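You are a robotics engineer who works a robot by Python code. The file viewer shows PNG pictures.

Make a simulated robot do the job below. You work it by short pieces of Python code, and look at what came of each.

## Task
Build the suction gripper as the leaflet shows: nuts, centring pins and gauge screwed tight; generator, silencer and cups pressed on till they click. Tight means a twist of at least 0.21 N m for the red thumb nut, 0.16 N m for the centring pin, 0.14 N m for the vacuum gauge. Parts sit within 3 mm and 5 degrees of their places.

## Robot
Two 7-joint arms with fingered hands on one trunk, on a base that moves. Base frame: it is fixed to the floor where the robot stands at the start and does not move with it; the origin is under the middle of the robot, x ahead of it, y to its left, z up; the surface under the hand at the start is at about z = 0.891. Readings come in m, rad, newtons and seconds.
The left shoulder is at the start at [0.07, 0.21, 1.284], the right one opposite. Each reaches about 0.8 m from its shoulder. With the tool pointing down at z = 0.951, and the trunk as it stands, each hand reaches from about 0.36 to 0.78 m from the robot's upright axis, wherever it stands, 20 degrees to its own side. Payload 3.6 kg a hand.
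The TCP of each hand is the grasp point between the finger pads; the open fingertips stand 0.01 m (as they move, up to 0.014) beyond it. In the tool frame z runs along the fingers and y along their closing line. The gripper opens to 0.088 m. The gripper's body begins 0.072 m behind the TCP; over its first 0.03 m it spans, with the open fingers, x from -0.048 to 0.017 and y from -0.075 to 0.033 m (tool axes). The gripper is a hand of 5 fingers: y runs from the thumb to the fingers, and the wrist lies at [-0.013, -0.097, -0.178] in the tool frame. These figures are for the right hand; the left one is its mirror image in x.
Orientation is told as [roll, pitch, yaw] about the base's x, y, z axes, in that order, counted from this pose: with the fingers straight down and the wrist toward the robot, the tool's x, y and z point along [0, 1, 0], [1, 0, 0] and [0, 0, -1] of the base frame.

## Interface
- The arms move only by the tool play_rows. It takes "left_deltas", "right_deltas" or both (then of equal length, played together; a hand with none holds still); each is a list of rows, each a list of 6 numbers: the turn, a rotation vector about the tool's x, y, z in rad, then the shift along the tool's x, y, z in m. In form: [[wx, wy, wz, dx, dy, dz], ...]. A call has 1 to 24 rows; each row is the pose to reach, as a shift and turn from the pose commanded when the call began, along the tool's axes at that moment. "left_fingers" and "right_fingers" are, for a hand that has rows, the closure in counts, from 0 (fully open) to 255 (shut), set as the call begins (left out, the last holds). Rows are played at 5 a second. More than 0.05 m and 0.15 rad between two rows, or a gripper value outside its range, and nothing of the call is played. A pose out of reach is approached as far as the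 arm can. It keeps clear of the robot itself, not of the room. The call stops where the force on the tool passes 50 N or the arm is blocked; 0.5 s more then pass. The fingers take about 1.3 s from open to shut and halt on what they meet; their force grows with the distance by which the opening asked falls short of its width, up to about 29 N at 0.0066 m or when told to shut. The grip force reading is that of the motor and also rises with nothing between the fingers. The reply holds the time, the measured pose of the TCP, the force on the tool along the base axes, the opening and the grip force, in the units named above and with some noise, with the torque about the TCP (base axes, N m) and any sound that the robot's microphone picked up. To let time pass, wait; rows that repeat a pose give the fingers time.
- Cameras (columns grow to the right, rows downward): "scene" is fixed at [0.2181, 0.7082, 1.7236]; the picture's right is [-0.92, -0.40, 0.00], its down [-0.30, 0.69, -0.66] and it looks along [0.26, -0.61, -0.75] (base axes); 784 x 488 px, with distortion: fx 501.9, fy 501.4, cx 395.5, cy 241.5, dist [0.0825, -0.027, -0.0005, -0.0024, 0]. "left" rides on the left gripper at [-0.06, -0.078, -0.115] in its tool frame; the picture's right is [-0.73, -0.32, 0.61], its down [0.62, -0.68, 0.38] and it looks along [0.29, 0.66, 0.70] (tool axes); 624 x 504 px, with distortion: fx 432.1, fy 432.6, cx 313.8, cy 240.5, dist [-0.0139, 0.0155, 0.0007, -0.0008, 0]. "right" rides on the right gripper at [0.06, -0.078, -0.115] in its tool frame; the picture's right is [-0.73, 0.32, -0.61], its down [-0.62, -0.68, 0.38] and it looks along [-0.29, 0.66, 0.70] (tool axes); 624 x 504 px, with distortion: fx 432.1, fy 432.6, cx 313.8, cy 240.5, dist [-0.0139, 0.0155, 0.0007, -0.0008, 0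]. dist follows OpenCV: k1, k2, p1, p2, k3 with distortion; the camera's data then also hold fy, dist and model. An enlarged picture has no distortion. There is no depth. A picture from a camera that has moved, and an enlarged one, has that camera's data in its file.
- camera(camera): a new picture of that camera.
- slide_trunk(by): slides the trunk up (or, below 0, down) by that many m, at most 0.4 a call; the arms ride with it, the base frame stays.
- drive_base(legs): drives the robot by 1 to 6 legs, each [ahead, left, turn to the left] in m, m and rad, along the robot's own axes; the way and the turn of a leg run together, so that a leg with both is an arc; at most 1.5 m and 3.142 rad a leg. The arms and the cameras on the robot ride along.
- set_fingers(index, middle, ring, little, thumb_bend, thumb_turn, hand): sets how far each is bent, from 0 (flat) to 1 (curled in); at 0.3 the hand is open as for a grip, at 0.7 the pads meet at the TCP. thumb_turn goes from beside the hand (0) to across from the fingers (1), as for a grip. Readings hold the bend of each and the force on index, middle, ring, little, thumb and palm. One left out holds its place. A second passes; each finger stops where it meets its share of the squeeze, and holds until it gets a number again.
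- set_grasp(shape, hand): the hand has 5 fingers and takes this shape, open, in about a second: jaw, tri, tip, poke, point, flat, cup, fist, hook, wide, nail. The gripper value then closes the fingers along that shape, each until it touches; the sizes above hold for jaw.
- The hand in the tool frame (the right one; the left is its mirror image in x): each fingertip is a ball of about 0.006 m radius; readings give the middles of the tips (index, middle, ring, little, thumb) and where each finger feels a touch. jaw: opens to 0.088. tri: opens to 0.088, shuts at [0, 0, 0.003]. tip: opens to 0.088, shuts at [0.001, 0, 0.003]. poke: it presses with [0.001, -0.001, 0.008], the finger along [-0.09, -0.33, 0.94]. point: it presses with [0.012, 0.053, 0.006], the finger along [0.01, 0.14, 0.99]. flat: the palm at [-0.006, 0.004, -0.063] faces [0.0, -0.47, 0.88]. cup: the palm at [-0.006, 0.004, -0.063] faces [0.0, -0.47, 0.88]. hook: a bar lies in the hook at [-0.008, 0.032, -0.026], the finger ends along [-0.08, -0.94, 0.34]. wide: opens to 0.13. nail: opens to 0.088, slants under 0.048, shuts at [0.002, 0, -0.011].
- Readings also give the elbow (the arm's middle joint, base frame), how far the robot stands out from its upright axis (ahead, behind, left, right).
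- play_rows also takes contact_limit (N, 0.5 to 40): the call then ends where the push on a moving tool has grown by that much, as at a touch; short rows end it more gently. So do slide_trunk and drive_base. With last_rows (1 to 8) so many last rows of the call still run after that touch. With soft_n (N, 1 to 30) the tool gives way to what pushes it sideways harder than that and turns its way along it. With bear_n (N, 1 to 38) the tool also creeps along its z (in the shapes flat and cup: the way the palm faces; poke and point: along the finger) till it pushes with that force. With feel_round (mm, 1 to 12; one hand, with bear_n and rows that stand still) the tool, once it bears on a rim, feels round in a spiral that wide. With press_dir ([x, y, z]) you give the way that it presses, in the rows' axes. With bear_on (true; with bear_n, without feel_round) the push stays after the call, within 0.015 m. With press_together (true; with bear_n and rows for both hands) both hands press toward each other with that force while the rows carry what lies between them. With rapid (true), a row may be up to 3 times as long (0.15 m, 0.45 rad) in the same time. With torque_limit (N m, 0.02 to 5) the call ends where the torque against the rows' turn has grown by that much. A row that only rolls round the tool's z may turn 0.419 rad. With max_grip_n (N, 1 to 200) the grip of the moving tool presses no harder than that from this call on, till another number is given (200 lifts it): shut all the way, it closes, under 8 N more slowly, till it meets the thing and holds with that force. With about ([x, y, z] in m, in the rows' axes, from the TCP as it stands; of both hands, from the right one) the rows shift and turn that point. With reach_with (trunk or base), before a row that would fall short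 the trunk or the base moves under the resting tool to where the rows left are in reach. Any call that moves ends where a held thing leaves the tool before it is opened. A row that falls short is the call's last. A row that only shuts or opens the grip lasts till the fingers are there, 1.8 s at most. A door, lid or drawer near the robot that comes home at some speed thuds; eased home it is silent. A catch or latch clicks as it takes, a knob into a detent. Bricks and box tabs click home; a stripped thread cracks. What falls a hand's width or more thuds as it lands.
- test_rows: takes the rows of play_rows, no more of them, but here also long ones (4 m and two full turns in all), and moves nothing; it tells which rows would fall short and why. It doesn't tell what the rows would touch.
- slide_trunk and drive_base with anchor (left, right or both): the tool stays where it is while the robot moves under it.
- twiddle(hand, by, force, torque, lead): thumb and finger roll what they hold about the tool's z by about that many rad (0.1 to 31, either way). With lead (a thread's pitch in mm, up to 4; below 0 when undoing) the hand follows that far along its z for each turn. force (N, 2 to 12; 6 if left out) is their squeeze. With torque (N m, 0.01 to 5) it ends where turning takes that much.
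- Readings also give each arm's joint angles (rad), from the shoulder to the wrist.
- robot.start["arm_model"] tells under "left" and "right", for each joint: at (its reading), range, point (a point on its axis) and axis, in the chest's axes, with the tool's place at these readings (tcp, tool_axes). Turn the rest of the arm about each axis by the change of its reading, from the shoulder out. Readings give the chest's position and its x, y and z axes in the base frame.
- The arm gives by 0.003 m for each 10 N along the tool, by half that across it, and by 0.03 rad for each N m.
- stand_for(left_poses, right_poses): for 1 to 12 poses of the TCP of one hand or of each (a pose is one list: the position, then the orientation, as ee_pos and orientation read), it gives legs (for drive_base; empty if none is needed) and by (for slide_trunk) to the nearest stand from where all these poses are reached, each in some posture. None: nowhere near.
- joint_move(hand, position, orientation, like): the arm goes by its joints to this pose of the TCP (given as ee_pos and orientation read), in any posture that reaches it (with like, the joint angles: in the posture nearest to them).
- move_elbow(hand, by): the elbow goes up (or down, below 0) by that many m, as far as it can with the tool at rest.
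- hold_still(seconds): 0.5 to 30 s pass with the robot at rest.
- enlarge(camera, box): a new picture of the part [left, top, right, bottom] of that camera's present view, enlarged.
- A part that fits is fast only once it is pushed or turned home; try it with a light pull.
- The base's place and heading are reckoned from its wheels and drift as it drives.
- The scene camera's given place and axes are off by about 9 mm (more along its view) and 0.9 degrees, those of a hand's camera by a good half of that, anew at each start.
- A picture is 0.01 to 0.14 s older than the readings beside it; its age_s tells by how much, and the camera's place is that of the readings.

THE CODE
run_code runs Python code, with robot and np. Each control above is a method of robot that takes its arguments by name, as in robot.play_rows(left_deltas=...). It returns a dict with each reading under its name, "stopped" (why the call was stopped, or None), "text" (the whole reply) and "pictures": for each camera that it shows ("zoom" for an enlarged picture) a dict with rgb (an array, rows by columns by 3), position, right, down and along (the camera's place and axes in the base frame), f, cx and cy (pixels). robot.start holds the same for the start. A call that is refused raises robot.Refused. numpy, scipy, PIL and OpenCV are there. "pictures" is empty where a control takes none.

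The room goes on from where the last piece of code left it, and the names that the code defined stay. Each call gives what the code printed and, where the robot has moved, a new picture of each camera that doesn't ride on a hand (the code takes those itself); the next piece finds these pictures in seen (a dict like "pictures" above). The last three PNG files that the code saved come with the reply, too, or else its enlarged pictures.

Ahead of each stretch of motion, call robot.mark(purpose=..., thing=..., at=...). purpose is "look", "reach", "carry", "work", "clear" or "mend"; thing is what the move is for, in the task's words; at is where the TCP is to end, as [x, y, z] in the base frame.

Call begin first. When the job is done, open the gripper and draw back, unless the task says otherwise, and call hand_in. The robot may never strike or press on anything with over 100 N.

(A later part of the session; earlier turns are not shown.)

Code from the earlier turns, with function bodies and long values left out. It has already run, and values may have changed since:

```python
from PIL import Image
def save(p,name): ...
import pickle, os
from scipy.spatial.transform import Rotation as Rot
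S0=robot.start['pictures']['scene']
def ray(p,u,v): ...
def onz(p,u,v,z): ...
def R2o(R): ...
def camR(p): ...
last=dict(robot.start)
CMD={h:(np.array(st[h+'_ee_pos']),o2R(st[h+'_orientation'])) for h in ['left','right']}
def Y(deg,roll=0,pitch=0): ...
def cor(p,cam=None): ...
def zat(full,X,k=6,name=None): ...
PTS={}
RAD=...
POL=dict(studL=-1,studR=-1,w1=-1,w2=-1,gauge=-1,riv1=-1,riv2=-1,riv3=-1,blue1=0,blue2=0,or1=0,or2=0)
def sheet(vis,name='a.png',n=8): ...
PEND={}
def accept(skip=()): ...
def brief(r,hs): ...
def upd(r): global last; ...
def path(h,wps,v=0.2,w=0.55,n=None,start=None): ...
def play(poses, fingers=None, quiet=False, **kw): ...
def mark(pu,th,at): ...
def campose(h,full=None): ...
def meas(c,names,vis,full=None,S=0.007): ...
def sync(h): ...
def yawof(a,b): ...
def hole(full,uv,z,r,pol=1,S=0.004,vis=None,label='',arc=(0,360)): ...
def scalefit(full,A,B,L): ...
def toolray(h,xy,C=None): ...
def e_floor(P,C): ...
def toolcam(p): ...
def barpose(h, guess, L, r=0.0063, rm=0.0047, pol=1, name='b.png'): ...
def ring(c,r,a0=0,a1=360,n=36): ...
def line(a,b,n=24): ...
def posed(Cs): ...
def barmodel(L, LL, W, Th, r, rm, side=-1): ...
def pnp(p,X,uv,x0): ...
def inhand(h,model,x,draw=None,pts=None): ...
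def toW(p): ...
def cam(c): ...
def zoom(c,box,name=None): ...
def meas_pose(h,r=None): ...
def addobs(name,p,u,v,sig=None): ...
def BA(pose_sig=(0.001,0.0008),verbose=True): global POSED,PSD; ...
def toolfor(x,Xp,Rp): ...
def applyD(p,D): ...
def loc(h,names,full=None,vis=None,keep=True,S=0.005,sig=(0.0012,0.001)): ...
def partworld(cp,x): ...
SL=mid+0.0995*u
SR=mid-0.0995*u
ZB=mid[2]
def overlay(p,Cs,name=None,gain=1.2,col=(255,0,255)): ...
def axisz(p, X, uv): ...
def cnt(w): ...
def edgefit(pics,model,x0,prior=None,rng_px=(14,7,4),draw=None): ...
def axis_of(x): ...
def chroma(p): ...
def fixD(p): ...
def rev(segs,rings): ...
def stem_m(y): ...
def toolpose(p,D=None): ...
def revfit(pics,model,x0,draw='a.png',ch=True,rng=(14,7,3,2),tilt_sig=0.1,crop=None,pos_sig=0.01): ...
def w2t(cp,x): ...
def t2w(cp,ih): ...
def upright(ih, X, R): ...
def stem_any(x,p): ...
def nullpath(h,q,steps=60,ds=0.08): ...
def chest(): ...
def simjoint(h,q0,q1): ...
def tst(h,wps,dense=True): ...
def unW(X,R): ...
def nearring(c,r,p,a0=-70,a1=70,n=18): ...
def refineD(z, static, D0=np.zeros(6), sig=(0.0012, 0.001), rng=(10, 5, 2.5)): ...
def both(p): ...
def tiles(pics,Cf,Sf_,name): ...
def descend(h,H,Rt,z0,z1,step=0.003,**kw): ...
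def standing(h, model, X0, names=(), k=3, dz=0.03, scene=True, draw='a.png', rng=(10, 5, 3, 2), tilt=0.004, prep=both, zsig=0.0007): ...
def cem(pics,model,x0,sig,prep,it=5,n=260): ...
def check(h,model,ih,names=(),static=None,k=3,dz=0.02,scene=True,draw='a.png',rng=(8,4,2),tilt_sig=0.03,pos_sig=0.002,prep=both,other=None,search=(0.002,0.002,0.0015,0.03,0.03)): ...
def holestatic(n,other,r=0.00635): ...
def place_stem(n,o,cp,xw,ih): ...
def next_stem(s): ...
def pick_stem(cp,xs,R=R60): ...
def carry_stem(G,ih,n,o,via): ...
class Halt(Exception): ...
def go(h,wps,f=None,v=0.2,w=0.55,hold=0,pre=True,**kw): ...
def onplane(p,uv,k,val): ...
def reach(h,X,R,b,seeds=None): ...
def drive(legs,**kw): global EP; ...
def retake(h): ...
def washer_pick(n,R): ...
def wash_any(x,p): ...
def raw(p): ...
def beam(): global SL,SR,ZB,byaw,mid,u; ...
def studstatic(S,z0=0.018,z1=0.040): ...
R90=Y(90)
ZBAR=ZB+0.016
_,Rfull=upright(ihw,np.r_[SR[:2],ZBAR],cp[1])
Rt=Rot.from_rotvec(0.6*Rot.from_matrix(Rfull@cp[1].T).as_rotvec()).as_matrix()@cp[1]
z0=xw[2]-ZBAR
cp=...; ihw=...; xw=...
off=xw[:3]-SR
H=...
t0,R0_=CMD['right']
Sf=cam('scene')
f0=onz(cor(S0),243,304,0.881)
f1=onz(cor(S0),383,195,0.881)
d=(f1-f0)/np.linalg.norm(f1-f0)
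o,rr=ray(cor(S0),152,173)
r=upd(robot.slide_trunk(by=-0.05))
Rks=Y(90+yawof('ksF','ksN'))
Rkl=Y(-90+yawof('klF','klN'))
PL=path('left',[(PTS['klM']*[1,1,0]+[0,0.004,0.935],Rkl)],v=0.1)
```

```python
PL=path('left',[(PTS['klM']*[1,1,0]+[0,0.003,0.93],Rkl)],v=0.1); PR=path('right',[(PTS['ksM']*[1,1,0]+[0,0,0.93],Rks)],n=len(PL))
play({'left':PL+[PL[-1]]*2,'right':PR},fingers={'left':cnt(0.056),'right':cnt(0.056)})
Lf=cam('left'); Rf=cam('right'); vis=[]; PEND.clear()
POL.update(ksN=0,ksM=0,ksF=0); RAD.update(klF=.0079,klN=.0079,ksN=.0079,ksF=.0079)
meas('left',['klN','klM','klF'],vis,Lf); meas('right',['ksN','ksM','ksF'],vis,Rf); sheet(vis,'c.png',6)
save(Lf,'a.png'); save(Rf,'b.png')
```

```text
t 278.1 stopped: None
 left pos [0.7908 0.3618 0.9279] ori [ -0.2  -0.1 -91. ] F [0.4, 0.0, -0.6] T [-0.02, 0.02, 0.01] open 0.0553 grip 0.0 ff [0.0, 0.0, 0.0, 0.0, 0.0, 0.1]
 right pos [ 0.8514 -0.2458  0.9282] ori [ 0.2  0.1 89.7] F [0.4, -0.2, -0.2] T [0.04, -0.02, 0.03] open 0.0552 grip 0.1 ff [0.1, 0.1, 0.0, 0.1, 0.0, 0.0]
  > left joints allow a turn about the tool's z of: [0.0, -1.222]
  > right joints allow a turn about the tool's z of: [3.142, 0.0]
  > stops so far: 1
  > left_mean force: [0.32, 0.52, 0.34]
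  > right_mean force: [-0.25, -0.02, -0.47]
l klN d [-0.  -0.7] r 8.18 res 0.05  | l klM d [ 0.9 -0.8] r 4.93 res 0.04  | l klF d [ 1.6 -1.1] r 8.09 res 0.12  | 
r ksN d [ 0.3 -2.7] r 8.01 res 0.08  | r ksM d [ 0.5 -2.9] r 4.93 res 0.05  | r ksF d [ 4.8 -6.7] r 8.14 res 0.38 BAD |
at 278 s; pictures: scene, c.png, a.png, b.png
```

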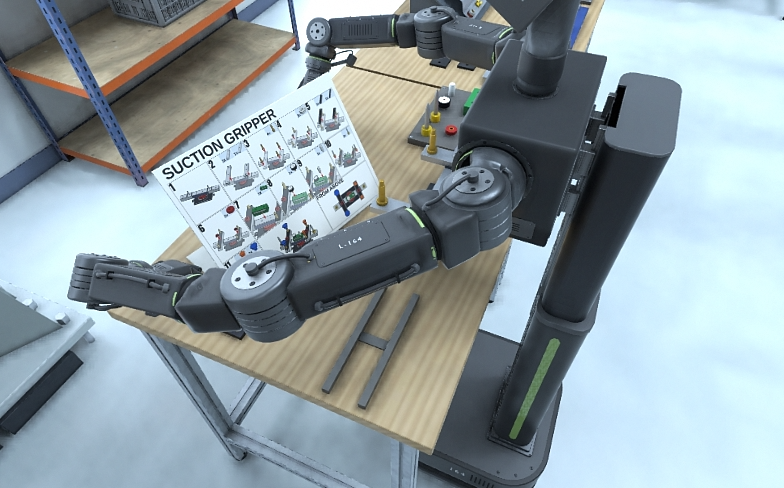

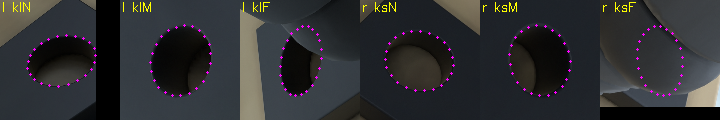

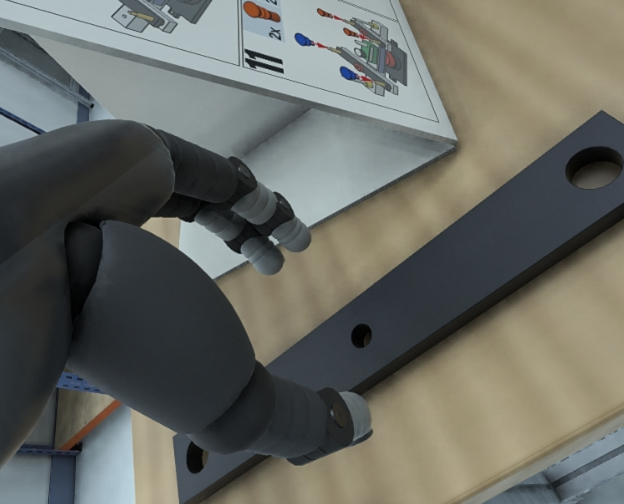

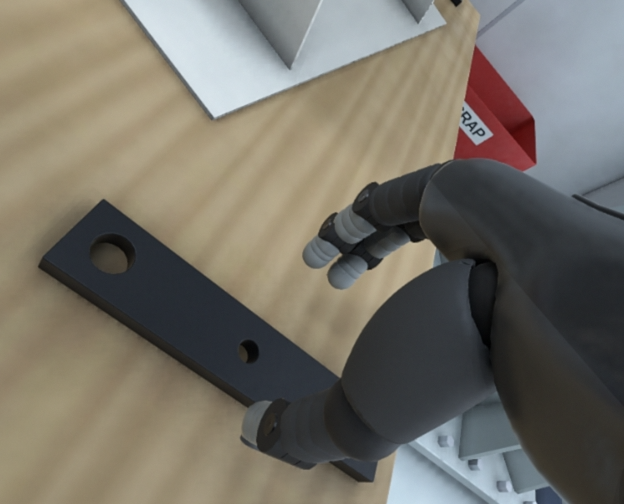

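```python
PEND.clear()
def stripmodel(h,L,LL,W=0.034,Th=0.010,r=0.008,rm=0.0049):
    Cs=[ring([-L/2,0,0],r),ring([L/2,0,0],r),ring([0,0,0],rm),line([-LL/2,W/2,0],[-0.03,W/2,0]),line([-LL/2,-W/2,0],[-0.02,-W/2,0]),line([-LL/2,-W/2,Th],[-0.03,-W/2,Th]),line([LL/2,W/2,0],[LL/2,-W/2,0],10),line([-LL/2,W/2,0],[-LL/2,-W/2,0],10)]
    return [C*[-1,1,1] for C in Cs] if h=='right' else Cs
def bright(p): q=dict(p); q['rgb']=255*np.sqrt(p['rgb']/255.)*1.5; return q
XS={}
for h,F,n,d,L,LL in [('left',Lf,'klM',[0.0009,-0.0008,0],0.2,0.232),('right',Rf,'ksM',[0.0005,-0.0029,0],0.13,0.162)]:
    cp=campose(h,F); x0=np.r_[cp[1].T@(PTS[n]+d-cp[0]),0,0,0,LL,0.034,0.010]; TC=cor(toolcam(F))
    x=edgefit([bright(TC)],lambda x:posed(stripmodel(h,L,*x[6:]))(x),x0,prior=lambda x:np.r_[x[3:5]/0.004],rng_px=(8,4,2)); print(h,x[:3],np.degrees(x[3:6]),x[6:]); XS[h]=x
    overlay(TC,posed(stripmodel(h,L,*x[6:]))(x),h+'.png')
```

```text
left [-0.0002  0.0032  0.0381] [ 0.0278 -0.0133  0.2959] [0.2316 0.0315 0.0101]
right [ 0.0013 -0.0014  0.0365] [ 0.0194 -0.0507  0.3253] [0.1621 0.0316 0.0095]
at 278 s; pictures: left.png, right.png
```

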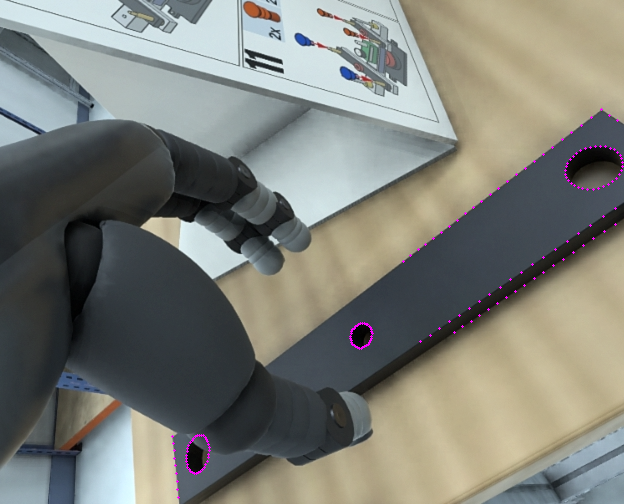

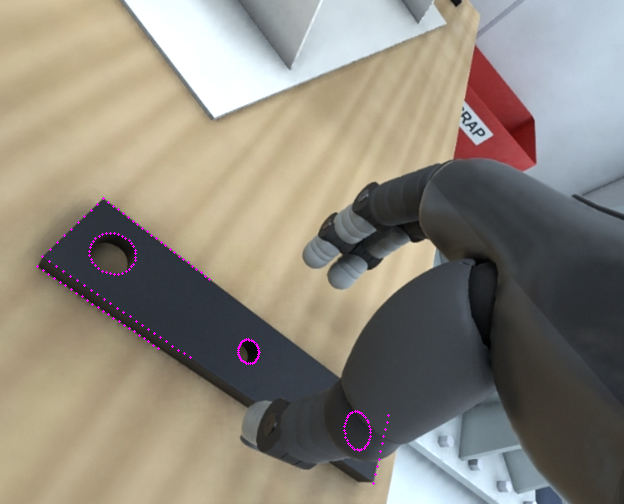

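```python
KL=stripmodel('left',0.2,0.232,0.0318); KS=stripmodel('right',0.13,0.162,0.0318); KM={'left':KL,'right':KS}
P={}
for h,F in [('left',Lf),('right',Rf)]:
    cp=campose(h,F); CMD[h]=cp; Xb,Rb=partworld(cp,XS[h][:6]); R=Y(np.degrees(R2o(Rb)[2])); G=Xb+[0,0,-0.010+0.0095+0.003]
    P[h]=path(h,[(G+[0,0,0.02],R),(G,R)],n=5)
play(P,fingers={'left':cnt(0.046),'right':cnt(0.046)})
for h in ['left','right']:
    play({h:[CMD[h]]*4},bear_n=2,quiet=True)
    play({h:[CMD[h]]*4},fingers={h:255},bear_n=2,max_grip_n=10)
XI={}
for h in ['left','right']:
    F=cam(h); XI[h]=edgefit([bright(cor(toolcam(F)))],posed(KM[h]),np.r_[0,0,-0.0005,0,0,0],rng_px=(20,10,5,3),prior=lambda x:x[3:5]/0.03); print(h,XI[h][:3],np.degrees(XI[h][3:])); overlay(cor(toolcam(F)),[C[::2] for C in posed(KM[h])(XI[h])],h+'.png',gain=1.6)
```

```text
t 280.2 stopped: None
 left pos [0.792  0.3592 0.8931] ori [ -0.2  -0.1 -91.4] F [0.4, -1.1, 0.1] T [0.04, 0.01, 0.01] open 0.0451 grip 0.0 ff [0.0, 0.0, 0.0, 0.0, 0.0, 0.0]
 right pos [ 0.8487 -0.2483  0.8947] ori [ 0.2  0.1 89.2] F [0.3, -0.4, -0.3] T [0.02, 0.03, 0.01] open 0.0451 grip 0.0 ff [0.0, 0.1, 0.1, 0.0, 0.0, 0.0]
  > left joints allow a turn about the tool's z of: [0.0, -1.047]
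  > right joints allow a turn about the tool's z of: [0.873, 0.0]
  > stops so far: 1
t 283.6 stopped: None
 left pos [0.7909 0.3594 0.8901] ori [ -0.2  -0.2 -91.4] F [-0.8, 0.4, 1.3] T [-0.01, 0.0, -0.03] open 0.0268 grip 10.0 ff [5.6, 4.4, 0.0, 0.0, 8.8, 0.0]
  > left joints allow a turn about the tool's z of: [0.0, -1.047]
  > stops so far: 1
  > left_mean force: [0.18, -0.25, 2.7]
  > left_touch: [[-0.007, 0.016, 0.0045], [0.0075, 0.0144, 0.003], -, -, [-0.0009, -0.0165, 0.0026]]
t 287.5 stopped: None
 right pos [ 0.8496 -0.2473  0.891 ] ori [ 0.2  0.1 89.2] F [0.9, 0.5, 2.7] T [0.02, 0.0, -0.01] open 0.0273 grip 9.8 ff [5.1, 4.8, 0.0, 0.0, 9.4, 0.0]
  > right joints allow a turn about the tool's z of: [0.873, 0.0]
  > stops so far: 1
  > right_mean force: [1.12, 0.55, 2.41]
  > right_touch: [[0.0076, 0.0152, 0.0029], [-0.0063, 0.0144, 0.0028], -, -, [0.0001, -0.0164, 0.0029]]
left [ 0.0001 -0.0014 -0.0001] [ 0.7501  0.094  -0.1427]
right [-0.0014 -0.0015  0.0015] [-0.1734 -0.3854 -0.7688]
at 288 s; pictures: scene, left.png, right.png
```

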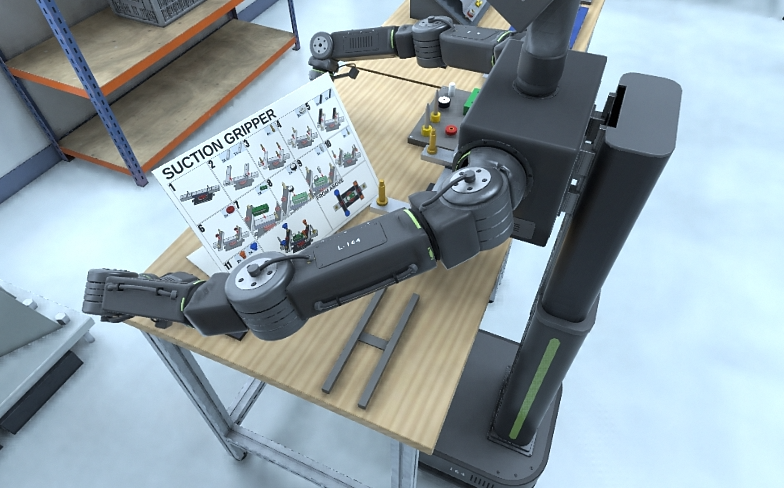

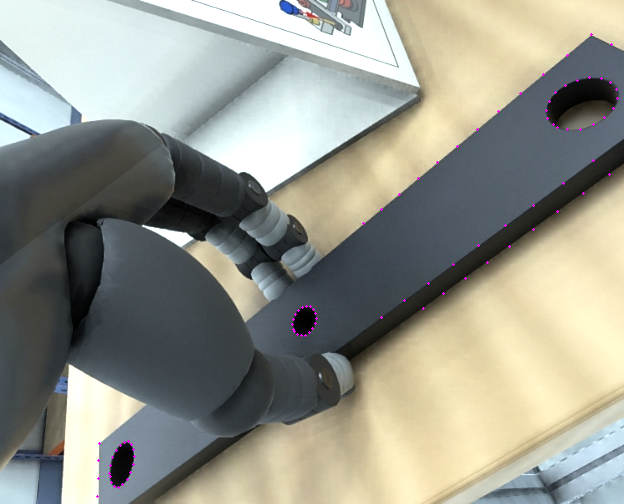

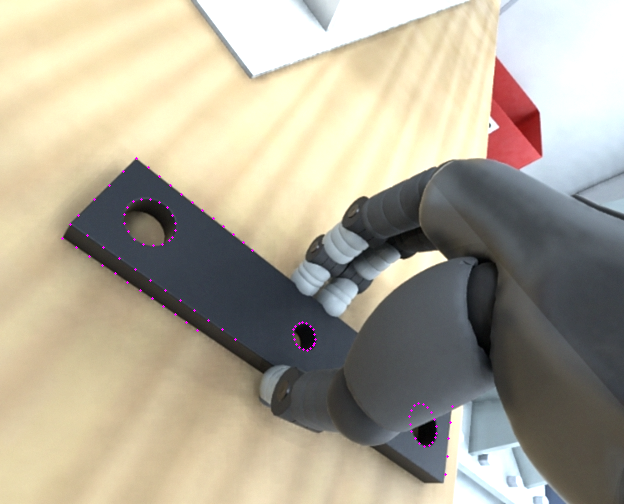

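```python
def stripin(h,draw=True,rng=(14,7,3)):
    F=cam(h); XI[h]=edgefit([bright(cor(toolcam(F)))],posed(KM[h]),XI[h],rng_px=rng,prior=lambda x:(x[3:5]-XI[h][3:5])/0.1); print(h,'in hand',XI[h][:3],np.degrees(XI[h][3:]).round(1))
    if draw: overlay(cor(toolcam(F)),[C[::2] for C in posed(KM[h])(XI[h])],h+'.png',gain=1.6)
    return F
for h in CMD: CMD[h]=meas_pose(h)
mark('carry','black strips',SL+[0,0,0.04])
P={h:[(CMD[h][0]+[0,0,z],CMD[h][1]) for z in [0.002,0.006,0.011,0.016,0.016,0.016]] for h in CMD}
play(P)
for h in CMD: stripin(h)
```

```text
t 288.8 stopped: None
 left pos [0.7913 0.3607 0.9054] ori [ -0.2  -0.1 -91.4] F [0.2, 0.3, -2.0] T [0.03, -0.01, -0.03] open 0.0264 grip 10.0 ff [4.2, 4.2, 0.1, 0.1, 8.5, 0.0]
 right pos [ 0.8506 -0.2492  0.9073] ori [ 0.2  0.1 89.2] F [-0.4, 0.1, -1.0] T [-0.01, -0.02, -0.03] open 0.0268 grip 10.0 ff [4.8, 4.4, 0.0, 0.0, 9.2, 0.0]
  > left joints allow a turn about the tool's z of: [0.0, -1.047]
  > right joints allow a turn about the tool's z of: [1.047, 0.0]
  > stops so far: 1
  > left_mean force: [-0.31, 0.08, -1.64]
  > left_touch: [[-0.0065, 0.0157, 0.0044], [0.0077, 0.0146, 0.0036], -, -, [0.0002, -0.0172, 0.0025]]
  > right_mean force: [-0.12, -0.06, -1.12]
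  > right_touch: [[0.0073, 0.0145, 0.0033], [-0.0063, 0.0144, 0.0028], -, -, [0.0005, -0.0169, 0.0026]]
left in hand [ 0.0001 -0.0012  0.0003] [ 1.2  0.4 -0.2]
right in hand [-0.0009 -0.0017  0.0022] [-0.6  0.1  0. ]
at 289 s; pictures: scene, left.png, right.png
```

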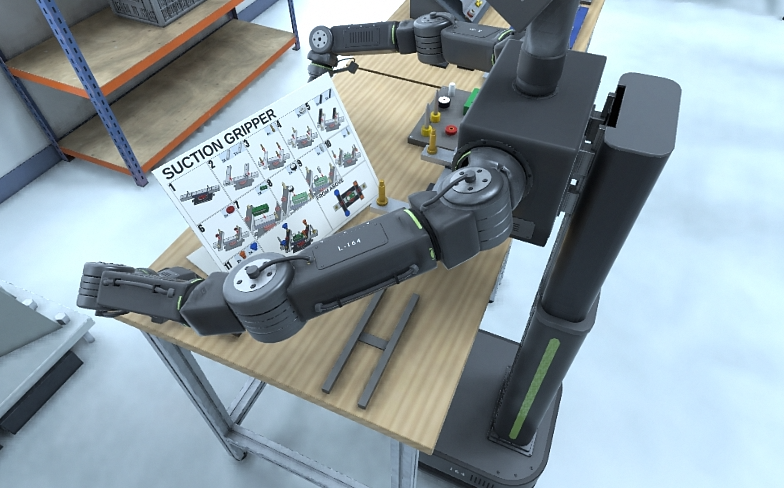

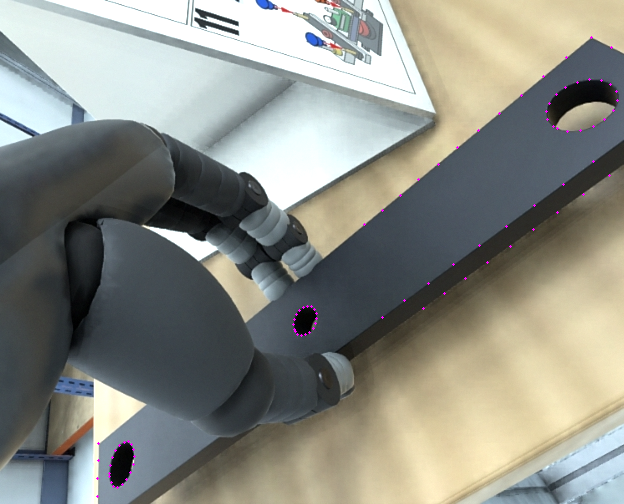

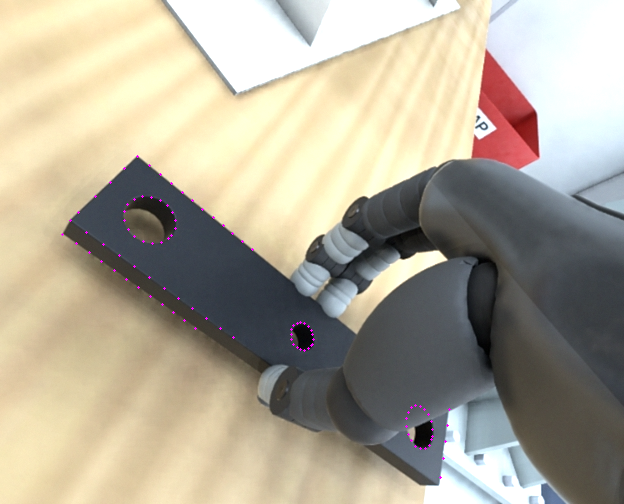

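```python
PL=path('left',[(CMD['left'][0]+[-0.03,0.002,0.06],CMD['left'][1])],v=0.08); PR=path('right',[(CMD['right'][0]+[-0.07,-0.003,0.1],CMD['right'][1])],n=len(PL)+2)
r=play({'left':PL,'right':PR}); assert not r['stopped']
r=upd(robot.slide_trunk(by=0.05)); assert not r['stopped']
r=drive([[-0.235,-0.02,0.0]],contact_limit=25); brief(r,['left','right'])
for h in CMD: stripin(h)
```

```text
t 291.0 stopped: None
 left pos [0.7606 0.3624 0.9644] ori [ -0.2  -0.1 -91.4] F [0.3, 0.2, -1.0] T [0.04, -0.02, 0.01] open 0.0264 grip 10.1 ff [4.3, 4.1, 0.0, 0.1, 8.6, 0.1]
 right pos [ 0.7798 -0.2506  1.0076] ori [ 0.2  0.1 89.2] F [0.4, 0.1, -1.9] T [0.0, -0.01, 0.02] open 0.0268 grip 10.4 ff [4.8, 4.4, 0.0, 0.0, 9.1, 0.1]
  > left joints allow a turn about the tool's z of: [0.0, -3.316]
  > right joints allow a turn about the tool's z of: [3.142, -0.349]
  > stops so far: 1
  > left_touch: [[-0.0069, 0.015, 0.0041], [0.0071, 0.0142, 0.0027], -, -, [-0.0002, -0.0171, 0.002]]
  > right_touch: [[0.0064, 0.0144, 0.003], [-0.0067, 0.0146, 0.0027], -, -, [0.0005, -0.0176, 0.0024]]
t 297.7 stopped: None
  > stops so far: 1
[0.0025, -0.0287, -0.001]
t 297.7 stopped: None
 left pos [0.5275 0.337  1.0148] ori [ -0.3  -0.1 -91.7] F [-0.2, 0.1, -1.3] T [0.02, 0.0, 0.01] open 0.0257 grip 10.3 ff [5.1, 4.0, 0.0, 0.1, 9.0, 0.0]
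 right pos [ 0.545  -0.2744  1.0562] ori [ 0.1  0.1 88.9] F [0.5, 0.2, -1.5] T [0.02, 0.01, -0.02] open 0.0260 grip 10.7 ff [5.0, 4.4, 0.0, 0.0, 9.3, 0.0]
  > stops so far: 1
  > left_touch: [[-0.0077, 0.0144, 0.0041], [0.0071, 0.0145, 0.0031], -, -, [0.0002, -0.0177, 0.0031]]
  > right_touch: [[0.0083, 0.0151, 0.004], [-0.0079, 0.0142, 0.0031], -, -, [0.001, -0.0173, 0.0018]]
left in hand [-0.     -0.0012  0.0006] [ 0.7  0.  -0.4]
right in hand [-0.0009 -0.0014  0.0024] [-0.4 -0.5  0.1]
at 298 s; pictures: scene, left.png, right.png
```

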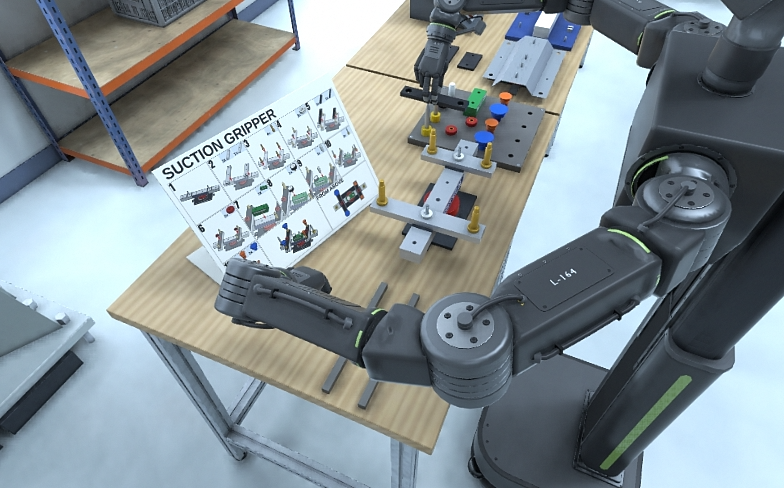

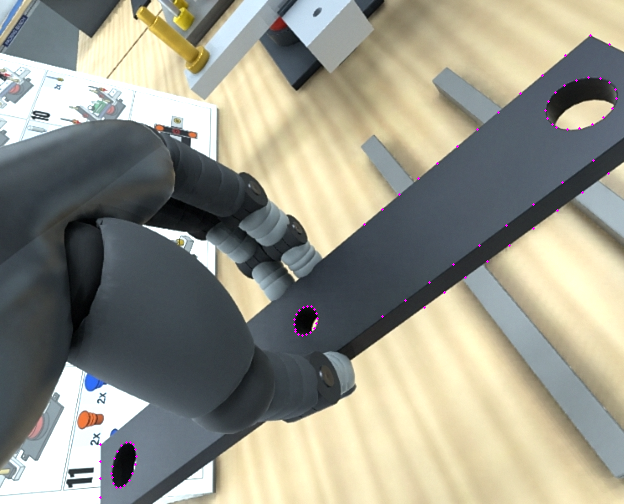

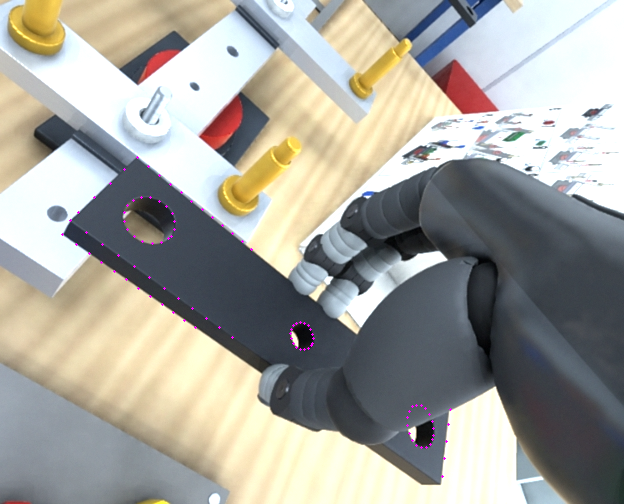

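```python
vis=[]; PEND.clear(); Rf=cam('right'); Lf=cam('left'); meas('right',['bR','bSmall','bBig','riv1'],vis,Rf,S=0.01); meas('left',['bL'],vis,Lf,S=0.01)
accept(); BA(verbose=2); beam()
Rf=cam('right'); Sf=cam('scene'); STP={}; ims=[]
STEM3=rev([(0.016,0.048,.007,.007,24),(0.056,0.0595,.005,.005,6),(0.001,0.007,.012,.012,6)],[(0.0003,.012,-75,75),(0.0607,.0048,110,250)])
for n in ['hSN','hSF','hLN','hLF']:
    X0=np.r_[PTS[n][:2],ZB+0.016]; pics=[cor(zat(Sf,X0+[0,0,0.03],6))]
    if n!='hLN': pics.append(fixD(zat(Rf,X0+[0,0,0.03],3.5)))
    P=[both(p) for p in pics]; P[0]['sc']=1.3
    x=edgefit(P,STEM3,np.r_[X0,0,0],prior=lambda x:np.r_[(x[:3]-X0)/[0.0006,0.0006,0.0002],x[3:5]/0.005],rng_px=(8,4,2)); STP[n]=x
    print(n,x[:3],((x[:3]-X0)*1e3).round(1),np.degrees(x[3:]).round(1))
    tiles(pics,lambda p:STEM3(x,p),lambda p:[],'t.png'); ims.append(np.array(Image.open('t.png').resize((200*len(pics),200))))
os.remove('t.png'); Image.fromarray(np.hstack(ims)).save('a.png')
for a_,b_,S in [('hSN','hSF',SR),('hLN','hLF',SL)]:
    d=STP[b_][:2]-STP[a_][:2]; print((STP[a_][:2]+STP[b_][:2])/2,S[:2],np.linalg.norm(d),np.degrees(np.arctan2(d[1],d[0])))
```

```text
r bR d [ 3.3 -1.6] r 4.41 res 0.02  | r bSmall d [ 3.6 -1.6] r 3.67 res 0.03  | r bBig d [ 3.7 -1.8] r 5.24 res 0.04  | r riv1 d [ 3.2 -1.9] r 3.47 res 0.07  | 
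l bL d [ 2.3 -4.3] r 4.39 res 0.04  | 
scene [-3.5 -3.3 -1.3 -2.   3.2  1.1] +- [1.1 1.3 1.1 1.5 1.3 1.5]
left [-5.4 -3.1 -2.3  5.1  2.6  6.3] +- [1.1 1.  1.  0.5 0.6 0.6]
right [-2.1  9.1 -5.1  0.4 -3.6 -4.8] +- [1.2 1.3 1.  0.6 0.5 0.5]
n 155 rms 0.32 worst [('leafB', 'scene', 1.2), ('leafB', 'left', 1.0), ('st2', 'right', 0.9)] pose dev [0.32 0.32 0.34 0.45 0.37 0.3 ] dW [-2.9  1.5  1.4]
SL [0.4486 0.0248 0.961 ] SR [ 0.4481 -0.1744  0.961 ] -0.14608338556354283 0.32942105518768894
hSN [ 0.3824 -0.1747  0.9774] [-0.2  0.1  0.4] [ 0.1 -0.1]
hSF [ 0.5119 -0.1739  0.9774] [-0.7  0.2  0.4] [-0.  -0.1]
hLN [0.3489 0.0229 0.977 ] [ 0.5 -0.3  0. ] [0.1 0.1]
hLF [0.5482 0.0261 0.9773] [ 0.2 -0.4  0.3] [-0.1  0.2]
[ 0.4471 -0.1743] [ 0.4481 -0.1744] 0.1295311466425588 0.3756480285442369
[0.4486 0.0245] [0.4486 0.0248] 0.19936813661785244 0.9161388161001127
at 298 s; pictures: a.png
```

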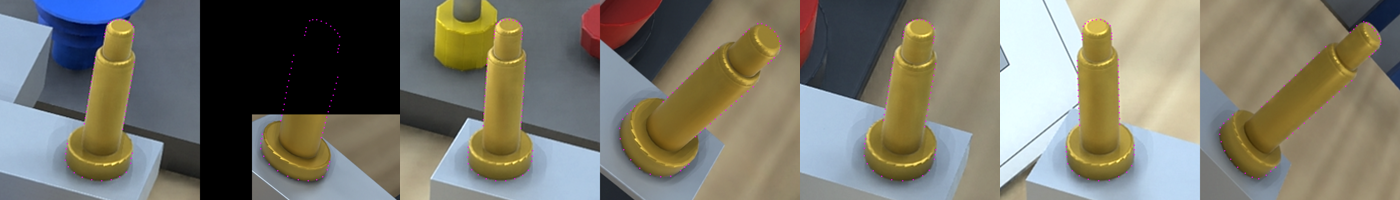

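```python
def striptarget(a_,b_,S):
    d=STP[b_][:2]-STP[a_][:2]; return np.r_[0.6*(STP[a_][:2]+STP[b_][:2])/2+0.4*S[:2],ZB+0.016+0.008+0.010],np.degrees(np.arctan2(d[1],d[0]))
TS,yS=striptarget('hSN','hSF',SR); TL,yL=striptarget('hLN','hLF',SL); print(TS,yS,TL,yL)
STEMLOW=rev([(0.016,0.040,.007,.007,20),(0.001,0.007,.012,.012,6)],[(0.0003,.012,-75,75)])
def stripcheck(h,T,yaw,L,LL,near,names=(),scene=True):
    full=cam(h); D0=np.zeros(6); sig=np.r_[[0.0012]*3,[0.001]*3]
    if names: _,D0=loc(h,names,full)
    Xb,Rb=partworld(toolpose(full,D0),XI[h]); z=cor(full); Rc=camR(z); o=z['position']; pics=[z]
    W=0.0318; SM=[ring([-L/2,0,0],0.008),ring([L/2,0,0],0.008)]+[line([s*LL/2,-W/2,0],[s*LL/2,W/2,0],10) for s in(-1,1)]+[line([s*LL/2,t*W/2,0],[s*(LL/2-0.03),t*W/2,0],12) for s in(-1,1) for t in (-1,1)]
    if scene: pics.append(cor(zat(cam('scene'),Xb,4)))
    def world(x,Cs): R=Rot.from_rotvec(x[3:6]).as_matrix()@Rb; return [C@R.T+x[:3] for C in Cs]
    def m(x,p):
        if p['cam']!=h: return world(x,SM)
        D=x[6:]; Rm=Rc@Rot.from_rotvec(-D[:3]).as_matrix()@Rc.T; return [(C-o-Rc@D[3:])@Rm.T+o for C in world(x,KM[h])+STEMLOW(STP[near],p)]
    def inh(x):
        cp=toolpose(full,x[6:]); R=Rot.from_rotvec(x[3:6]).as_matrix()@Rb; return np.r_[cp[1].T@(x[:3]-cp[0]),Rot.from_matrix(cp[1].T@R).as_rotvec()]
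    P=[bright(p) for p in pics]
    if scene: P[1]['sc']=1.0
    x=edgefit(P,m,np.r_[Xb,0,0,0,D0],prior=lambda x:np.r_[(inh(x)-XI[h])/([0.002]*3+[0.03]*3),(x[6:]-D0)/sig*(2.5 if names else 1)],rng_px=(8,4,2))
    XI[h]=inh(x); cp=toolpose(full,x[6:]); Xb,Rb2=partworld(cp,XI[h])
    ims=[overlay(p,[C[::2] for C in m(x,p)],gain=1.4) for p in pics]
    if scene: ims=[ims[0][:488],ims[1][:,150:634]]
    Image.fromarray(np.hstack(ims)).save('a.png')
    e=[(Xb+Rb2@[s*L/2,0,0]) for s in(-1,1)]; e.sort(key=lambda a:a[0]); dv=np.array([np.cos(np.radians(yaw)),np.sin(np.radians(yaw)),0])*L/2
    print('D',(x[6:]*1e3).round(1),'in hand',XI[h][:3],np.degrees(XI[h][3:]).round(1),'\n centre off',((Xb-T)*1e3).round(1),'ends',((e[0]-T+dv)*1e3).round(1),((e[1]-T-dv)*1e3).round(1),'ori',np.degrees(R2o(Rb2)).round(1))
    return cp,Xb
sync('right'); H,Rt=toolfor(XI['right'],TS+[0,0,0.059],Y(90+yS))
mark('carry','short black strip',H-[0,0,0.059])
go('right',[(H+[0.02,-0.025,0.02],Rt),(H+[0,0,0.012],Rt),(H,Rt)],v=0.1,hold=2)
cp,Xb=stripcheck('right',TS,yS,0.13,0.162,'hSN',names=['bBig','bSmall'])
```

```text
[ 0.4475 -0.1744  0.995 ] 0.3756480285442369 [0.4486 0.0246 0.995 ] 0.9161388161001127
t 300.4 stopped: None
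 right pos [ 0.4421 -0.1773  1.0563] ori [ 0.7  0.1 90.4] F [-0.6, 0.2, -0.7] T [0.01, -0.04, -0.02] open 0.0255 grip 10.0 ff [4.9, 4.1, 0.1, 0.0, 9.0, 0.1]
  > right joints allow a turn about the tool's z of: [3.491, -1.396]
  > stops so far: 1
  > right_mean force: [0.17, 0.23, -1.53]
  > right_touch: [[0.0068, 0.0154, 0.0033], [-0.0077, 0.0149, 0.0028], -, -, [-0.0001, -0.0157, 0.0035]]
r bBig d [-0.   2.2] r 5.29 res 0.02  | r bSmall d [-5.   3.9] r 3.53 res 0.23 BAD | 
loc right 1 D [-0.5 -0.3 -0.  -0.7  1.2  0. ] res 1.2 tool [ 0.4439 -0.1741  1.0571] [ 0.67  0.2  90.45]
D [-0.5 -0.2 -0.1 -0.3  1.5  0.5] in hand [-0.0014 -0.0016  0.0024] [-0.2  0.1 -0.9] 
 centre off [-1.6 -1.1 59.5] ends [-1.6 -2.2 60.3] [-1.6 -0.  58.6] ori [ 0.8 -0.  91.3]
at 300 s; pictures: scene, a.png
```

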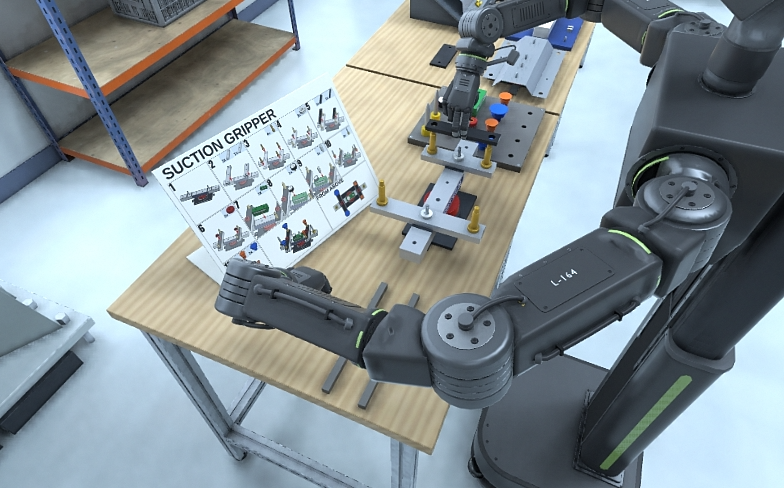

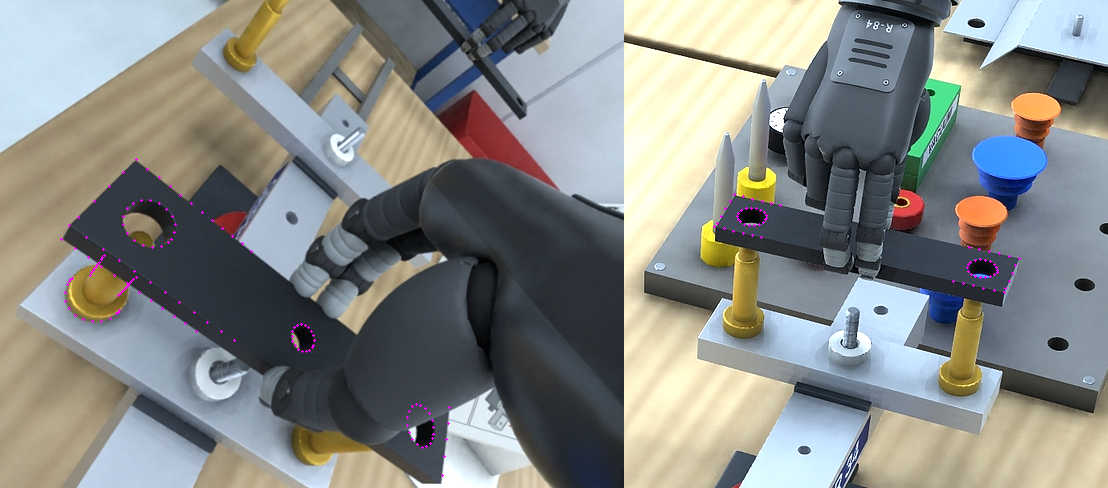

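```python
CMD['right']=cp; H,Rt=toolfor(XI['right'],TS,Y(90+yS))
r=play({'right':[(H+[0,0,z],Rt) for z in [0.058,0.055,0.051,0.047,0.045,0.045]]},contact_limit=2.5)
cp,Xb=stripcheck('right',TS,yS,0.13,0.162,'hSN',names=['bBig'])
```

```text
t 301.7 stopped: None
 right pos [ 0.4453 -0.1769  1.0424] ori [-0.1  0.2 89.3] F [-0.5, 0.4, -1.9] T [-0.01, 0.03, -0.01] open 0.0254 grip 10.2 ff [5.5, 4.1, 0.0, 0.0, 9.3, 0.0]
  > right joints allow a turn about the tool's z of: [3.491, -1.396]
  > stops so far: 1
  > right_touch: [[0.0059, 0.0146, 0.0046], [-0.0073, 0.0151, 0.0031], -, -, [0.0001, -0.0171, 0.003]]
r bBig d [0.1 0.4] r 5.25 res 0.02  | 
loc right 1 D [-0.1 -0.1 -0.  -0.2  0.1  0. ] res 0.2 tool [ 0.4469 -0.1727  1.0426] [-0.2   0.21 89.48]
D [-0.1  0.1 -0.   0.1  0.2 -0.5] in hand [-0.0016 -0.0018  0.0023] [-0.5  0.1 -0.8] 
 centre off [ 1.1 -0.4 45.9] ends [ 1.1 -0.3 45.8] [ 1.1 -0.6 46. ] ori [-0.1 -0.3 90.2]
at 302 s; pictures: scene, a.png
```

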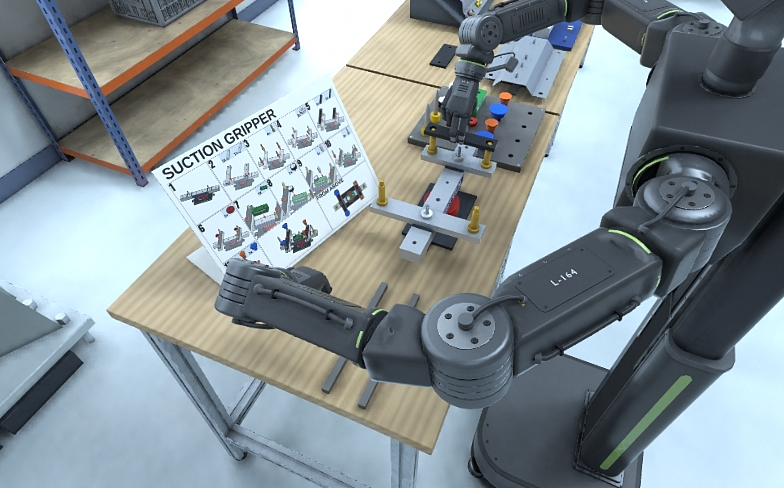

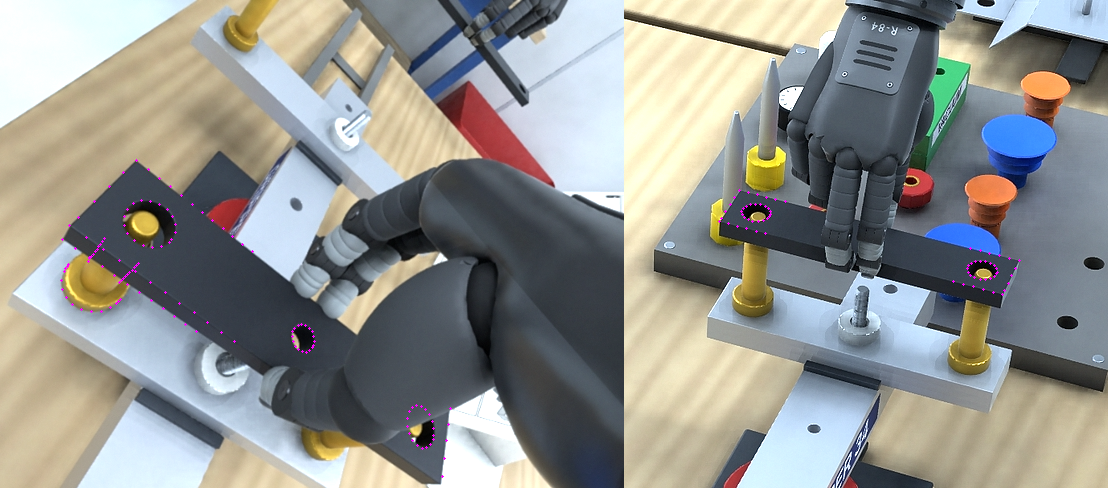

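```python
CMD['right']=cp; H,Rt=toolfor(XI['right'],TS+[0.0002,0,0],Y(90+yS))
r=descend('right',H,Rt,Xb[2]-TS[2],0.0005,step=0.003,contact_limit=2.5)
cp,Xb=stripcheck('right',TS,yS,0.13,0.162,'hSN')
```

```text
t 305.6 stopped: None
 right pos [ 0.445  -0.1772  0.9978] ori [-0.2  0.7 89.4] F [-0.2, 0.3, -1.9] T [-0.01, -0.03, 0.01] open 0.0254 grip 10.6 ff [5.4, 4.0, 0.0, 0.0, 9.3, 0.0]
  > right joints allow a turn about the tool's z of: [1.571, -2.269]
  > stops so far: 1
  > right_touch: [[0.0065, 0.0151, 0.0038], [-0.0079, 0.0149, 0.002], -, -, [-0.0002, -0.0172, 0.0028]]
D [-0.  -0.3  0.3  0.5  0.9  0.4] in hand [-0.0013 -0.0016  0.0024] [-1.3  0.1 -0.5] 
 centre off [0.7 0.1 1. ] ends [0.7 0.5 0.9] [ 0.7 -0.3  1.1] ori [-0.1 -0.6 90. ]
at 306 s; pictures: scene, a.png
```

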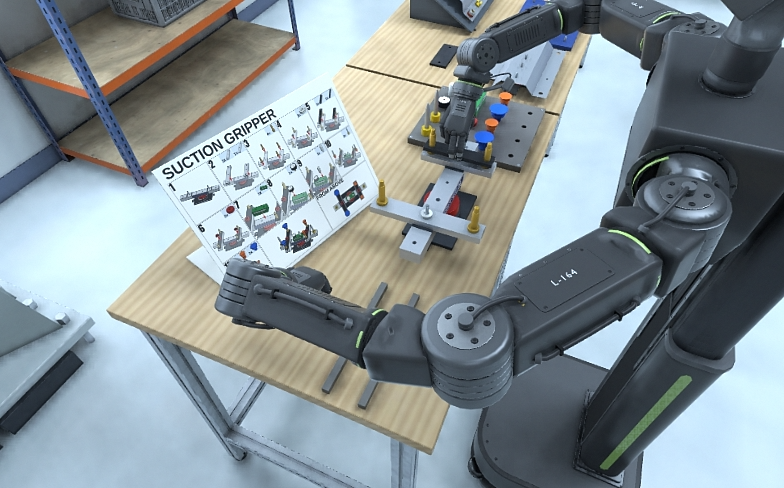

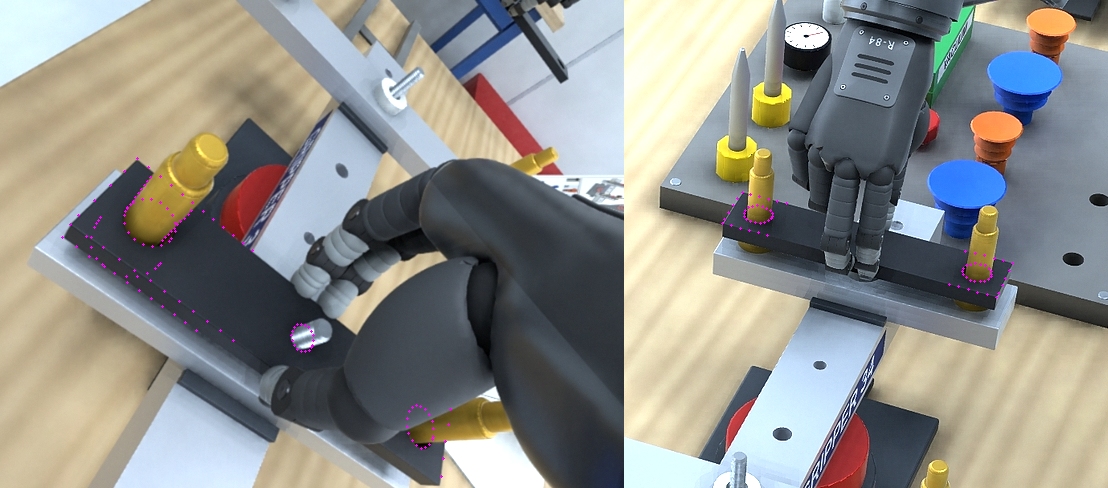

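```python
t0,R0_=CMD['right']; mark('clear','short black strip',[0.49,-0.27,1.07])
play({'right':[CMD['right']]*3},fingers={'right':cnt(0.052)},quiet=True)
stripin('left',draw=False); sync('left')
H,Rt=toolfor(XI['left'],TL+[0,0,0.059],Y(-90+yL))
PL=path('left',[(CMD['left'][0]+[-0.04,-0.1,0.05],Y(-90.5)),(H+[0,0.05,0.025],Rt),(H+[0,0,0.014],Rt),(H,Rt)],v=0.13)
PR=path('right',[(t0+[0,0,0.055],R0_),([0.49,-0.27,1.07],Y(85))],v=0.12)
assert 'every' in tst('left',PL+[(H-[0,0,0.06],Rt)],dense=False) and 'every' in tst('right',PR,dense=False)
mark('carry','long black strip',H-[0,0,0.059])
r=play({'left':PL+[PL[-1]]*2,'right':PR}); assert not r['stopped']
cp,Xb=stripcheck('left',TL,yL,0.2,0.232,'hLN',names=['bSmall','bBig'])
```

```text
left in hand [-0.     -0.0013  0.0007] [ 0.6  0.1 -0.4]
t 311.9 stopped: None
 left pos [0.4473 0.0195 1.0555] ori [ -0.1  -0.7 -89.5] F [0.3, -0.8, -2.5] T [0.02, 0.01, -0.01] open 0.0261 grip 9.9 ff [5.5, 3.6, 0.0, 0.0, 9.0, 0.0]
 right pos [ 0.4891 -0.2726  1.0703] ori [ 0.1  0.2 85.2] F [0.4, 0.4, -0.3] T [0.0, -0.01, 0.02] open 0.0519 grip 0.0 ff [0.0, 0.1, 0.0, 0.0, 0.1, 0.0]
  > left joints allow a turn about the tool's z of: [1.396, -3.491]
  > right joints allow a turn about the tool's z of: [1.745, -0.873]
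  > stops so far: 1
  > left_mean force: [0.1, 0.03, -2.0]
  > left_touch: [[-0.0079, 0.0154, 0.004], [0.0065, 0.0149, 0.0036], -, -, [-0.0009, -0.0166, 0.0024]]
  > right_mean force: [0.05, -0.2, 0.09]
l bSmall d [-0.8  2.5] r 3.67 res 0.02  | l bBig d [0.3 4.2] r 5.24 res 0.22 BAD | 
loc left 1 D [ 0.4 -0.5 -0.1 -1.3 -0.9 -0. ] res 1.3 tool [0.4491 0.0225 1.0557] [  0.04  -0.68 -89.53]
D [ 0.4 -0.6 -0.3 -1.3 -1.   1. ] in hand [-0.0004 -0.0012  0.0011] [ 0.7 -0.6 -1.5] 
 centre off [ 0.4 -1.7 58.9] ends [ 0.4 -3.5 59.9] [ 0.3  0.2 57.9] ori [ -0.6  -0.  -88. ]
at 312 s; pictures: scene, a.png
```

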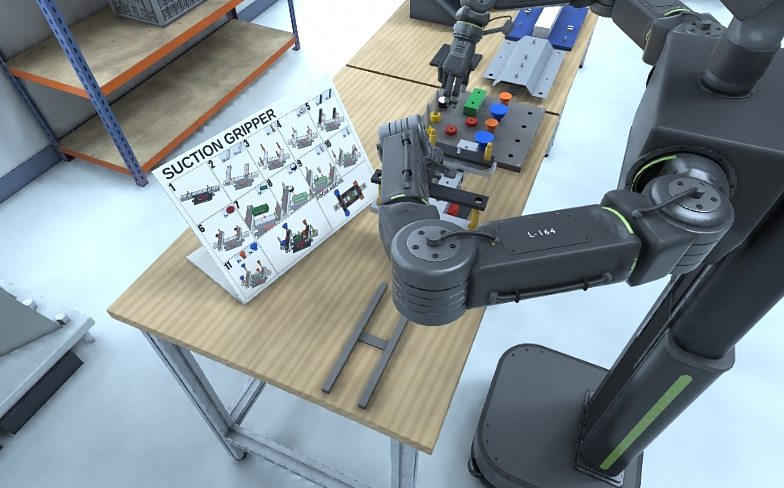

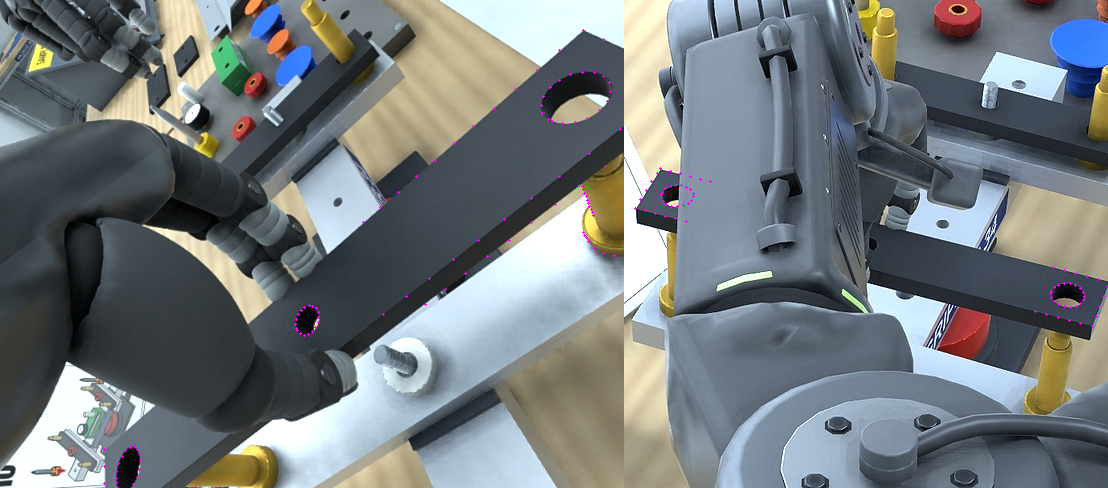

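```python
CMD['left']=cp; H,Rt=toolfor(XI['left'],TL,Y(-90+yL))
r=play({'left':[(H+[0,0,z],Rt) for z in [0.058,0.057,0.054,0.050,0.047,0.045,0.045]]},contact_limit=2.5)
cp,Xb=stripcheck('left',TL,yL,0.2,0.232,'hLN',names=['bSmall'])
```

```text
t 313.5 stopped: None
 left pos [0.4481 0.0229 1.0407] ori [  0.3  -0.5 -90.5] F [-0.2, -0.1, -3.5] T [-0.02, -0.02, -0.01] open 0.0262 grip 10.1 ff [5.1, 4.3, 0.0, 0.1, 9.1, 0.0]
  > left joints allow a turn about the tool's z of: [1.571, -3.491]
  > stops so far: 1
  > left_touch: [[-0.0073, 0.0142, 0.0036], [0.0069, 0.0159, 0.0032], -, -, [0.0, -0.0167, 0.0034]]
l bSmall d [-0.2 -0.3] r 3.70 res 0.02  | 
loc left 1 D [-0.1 -0.  -0.  -0.1  0.2  0. ] res 0.2 tool [0.4491 0.0257 1.0423] [  0.32  -0.44 -90.49]
D [-0.  -0.  -0.1  0.1  0.1  0.8] in hand [ 0.0001 -0.0011  0.0011] [ 1.  -0.7 -0.2] 
 centre off [ 0.6  1.6 45.6] ends [ 0.6  3.7 46.3] [ 0.6 -0.5 44.9] ori [ -0.4   0.6 -90.3]
at 314 s; pictures: scene, a.png
```

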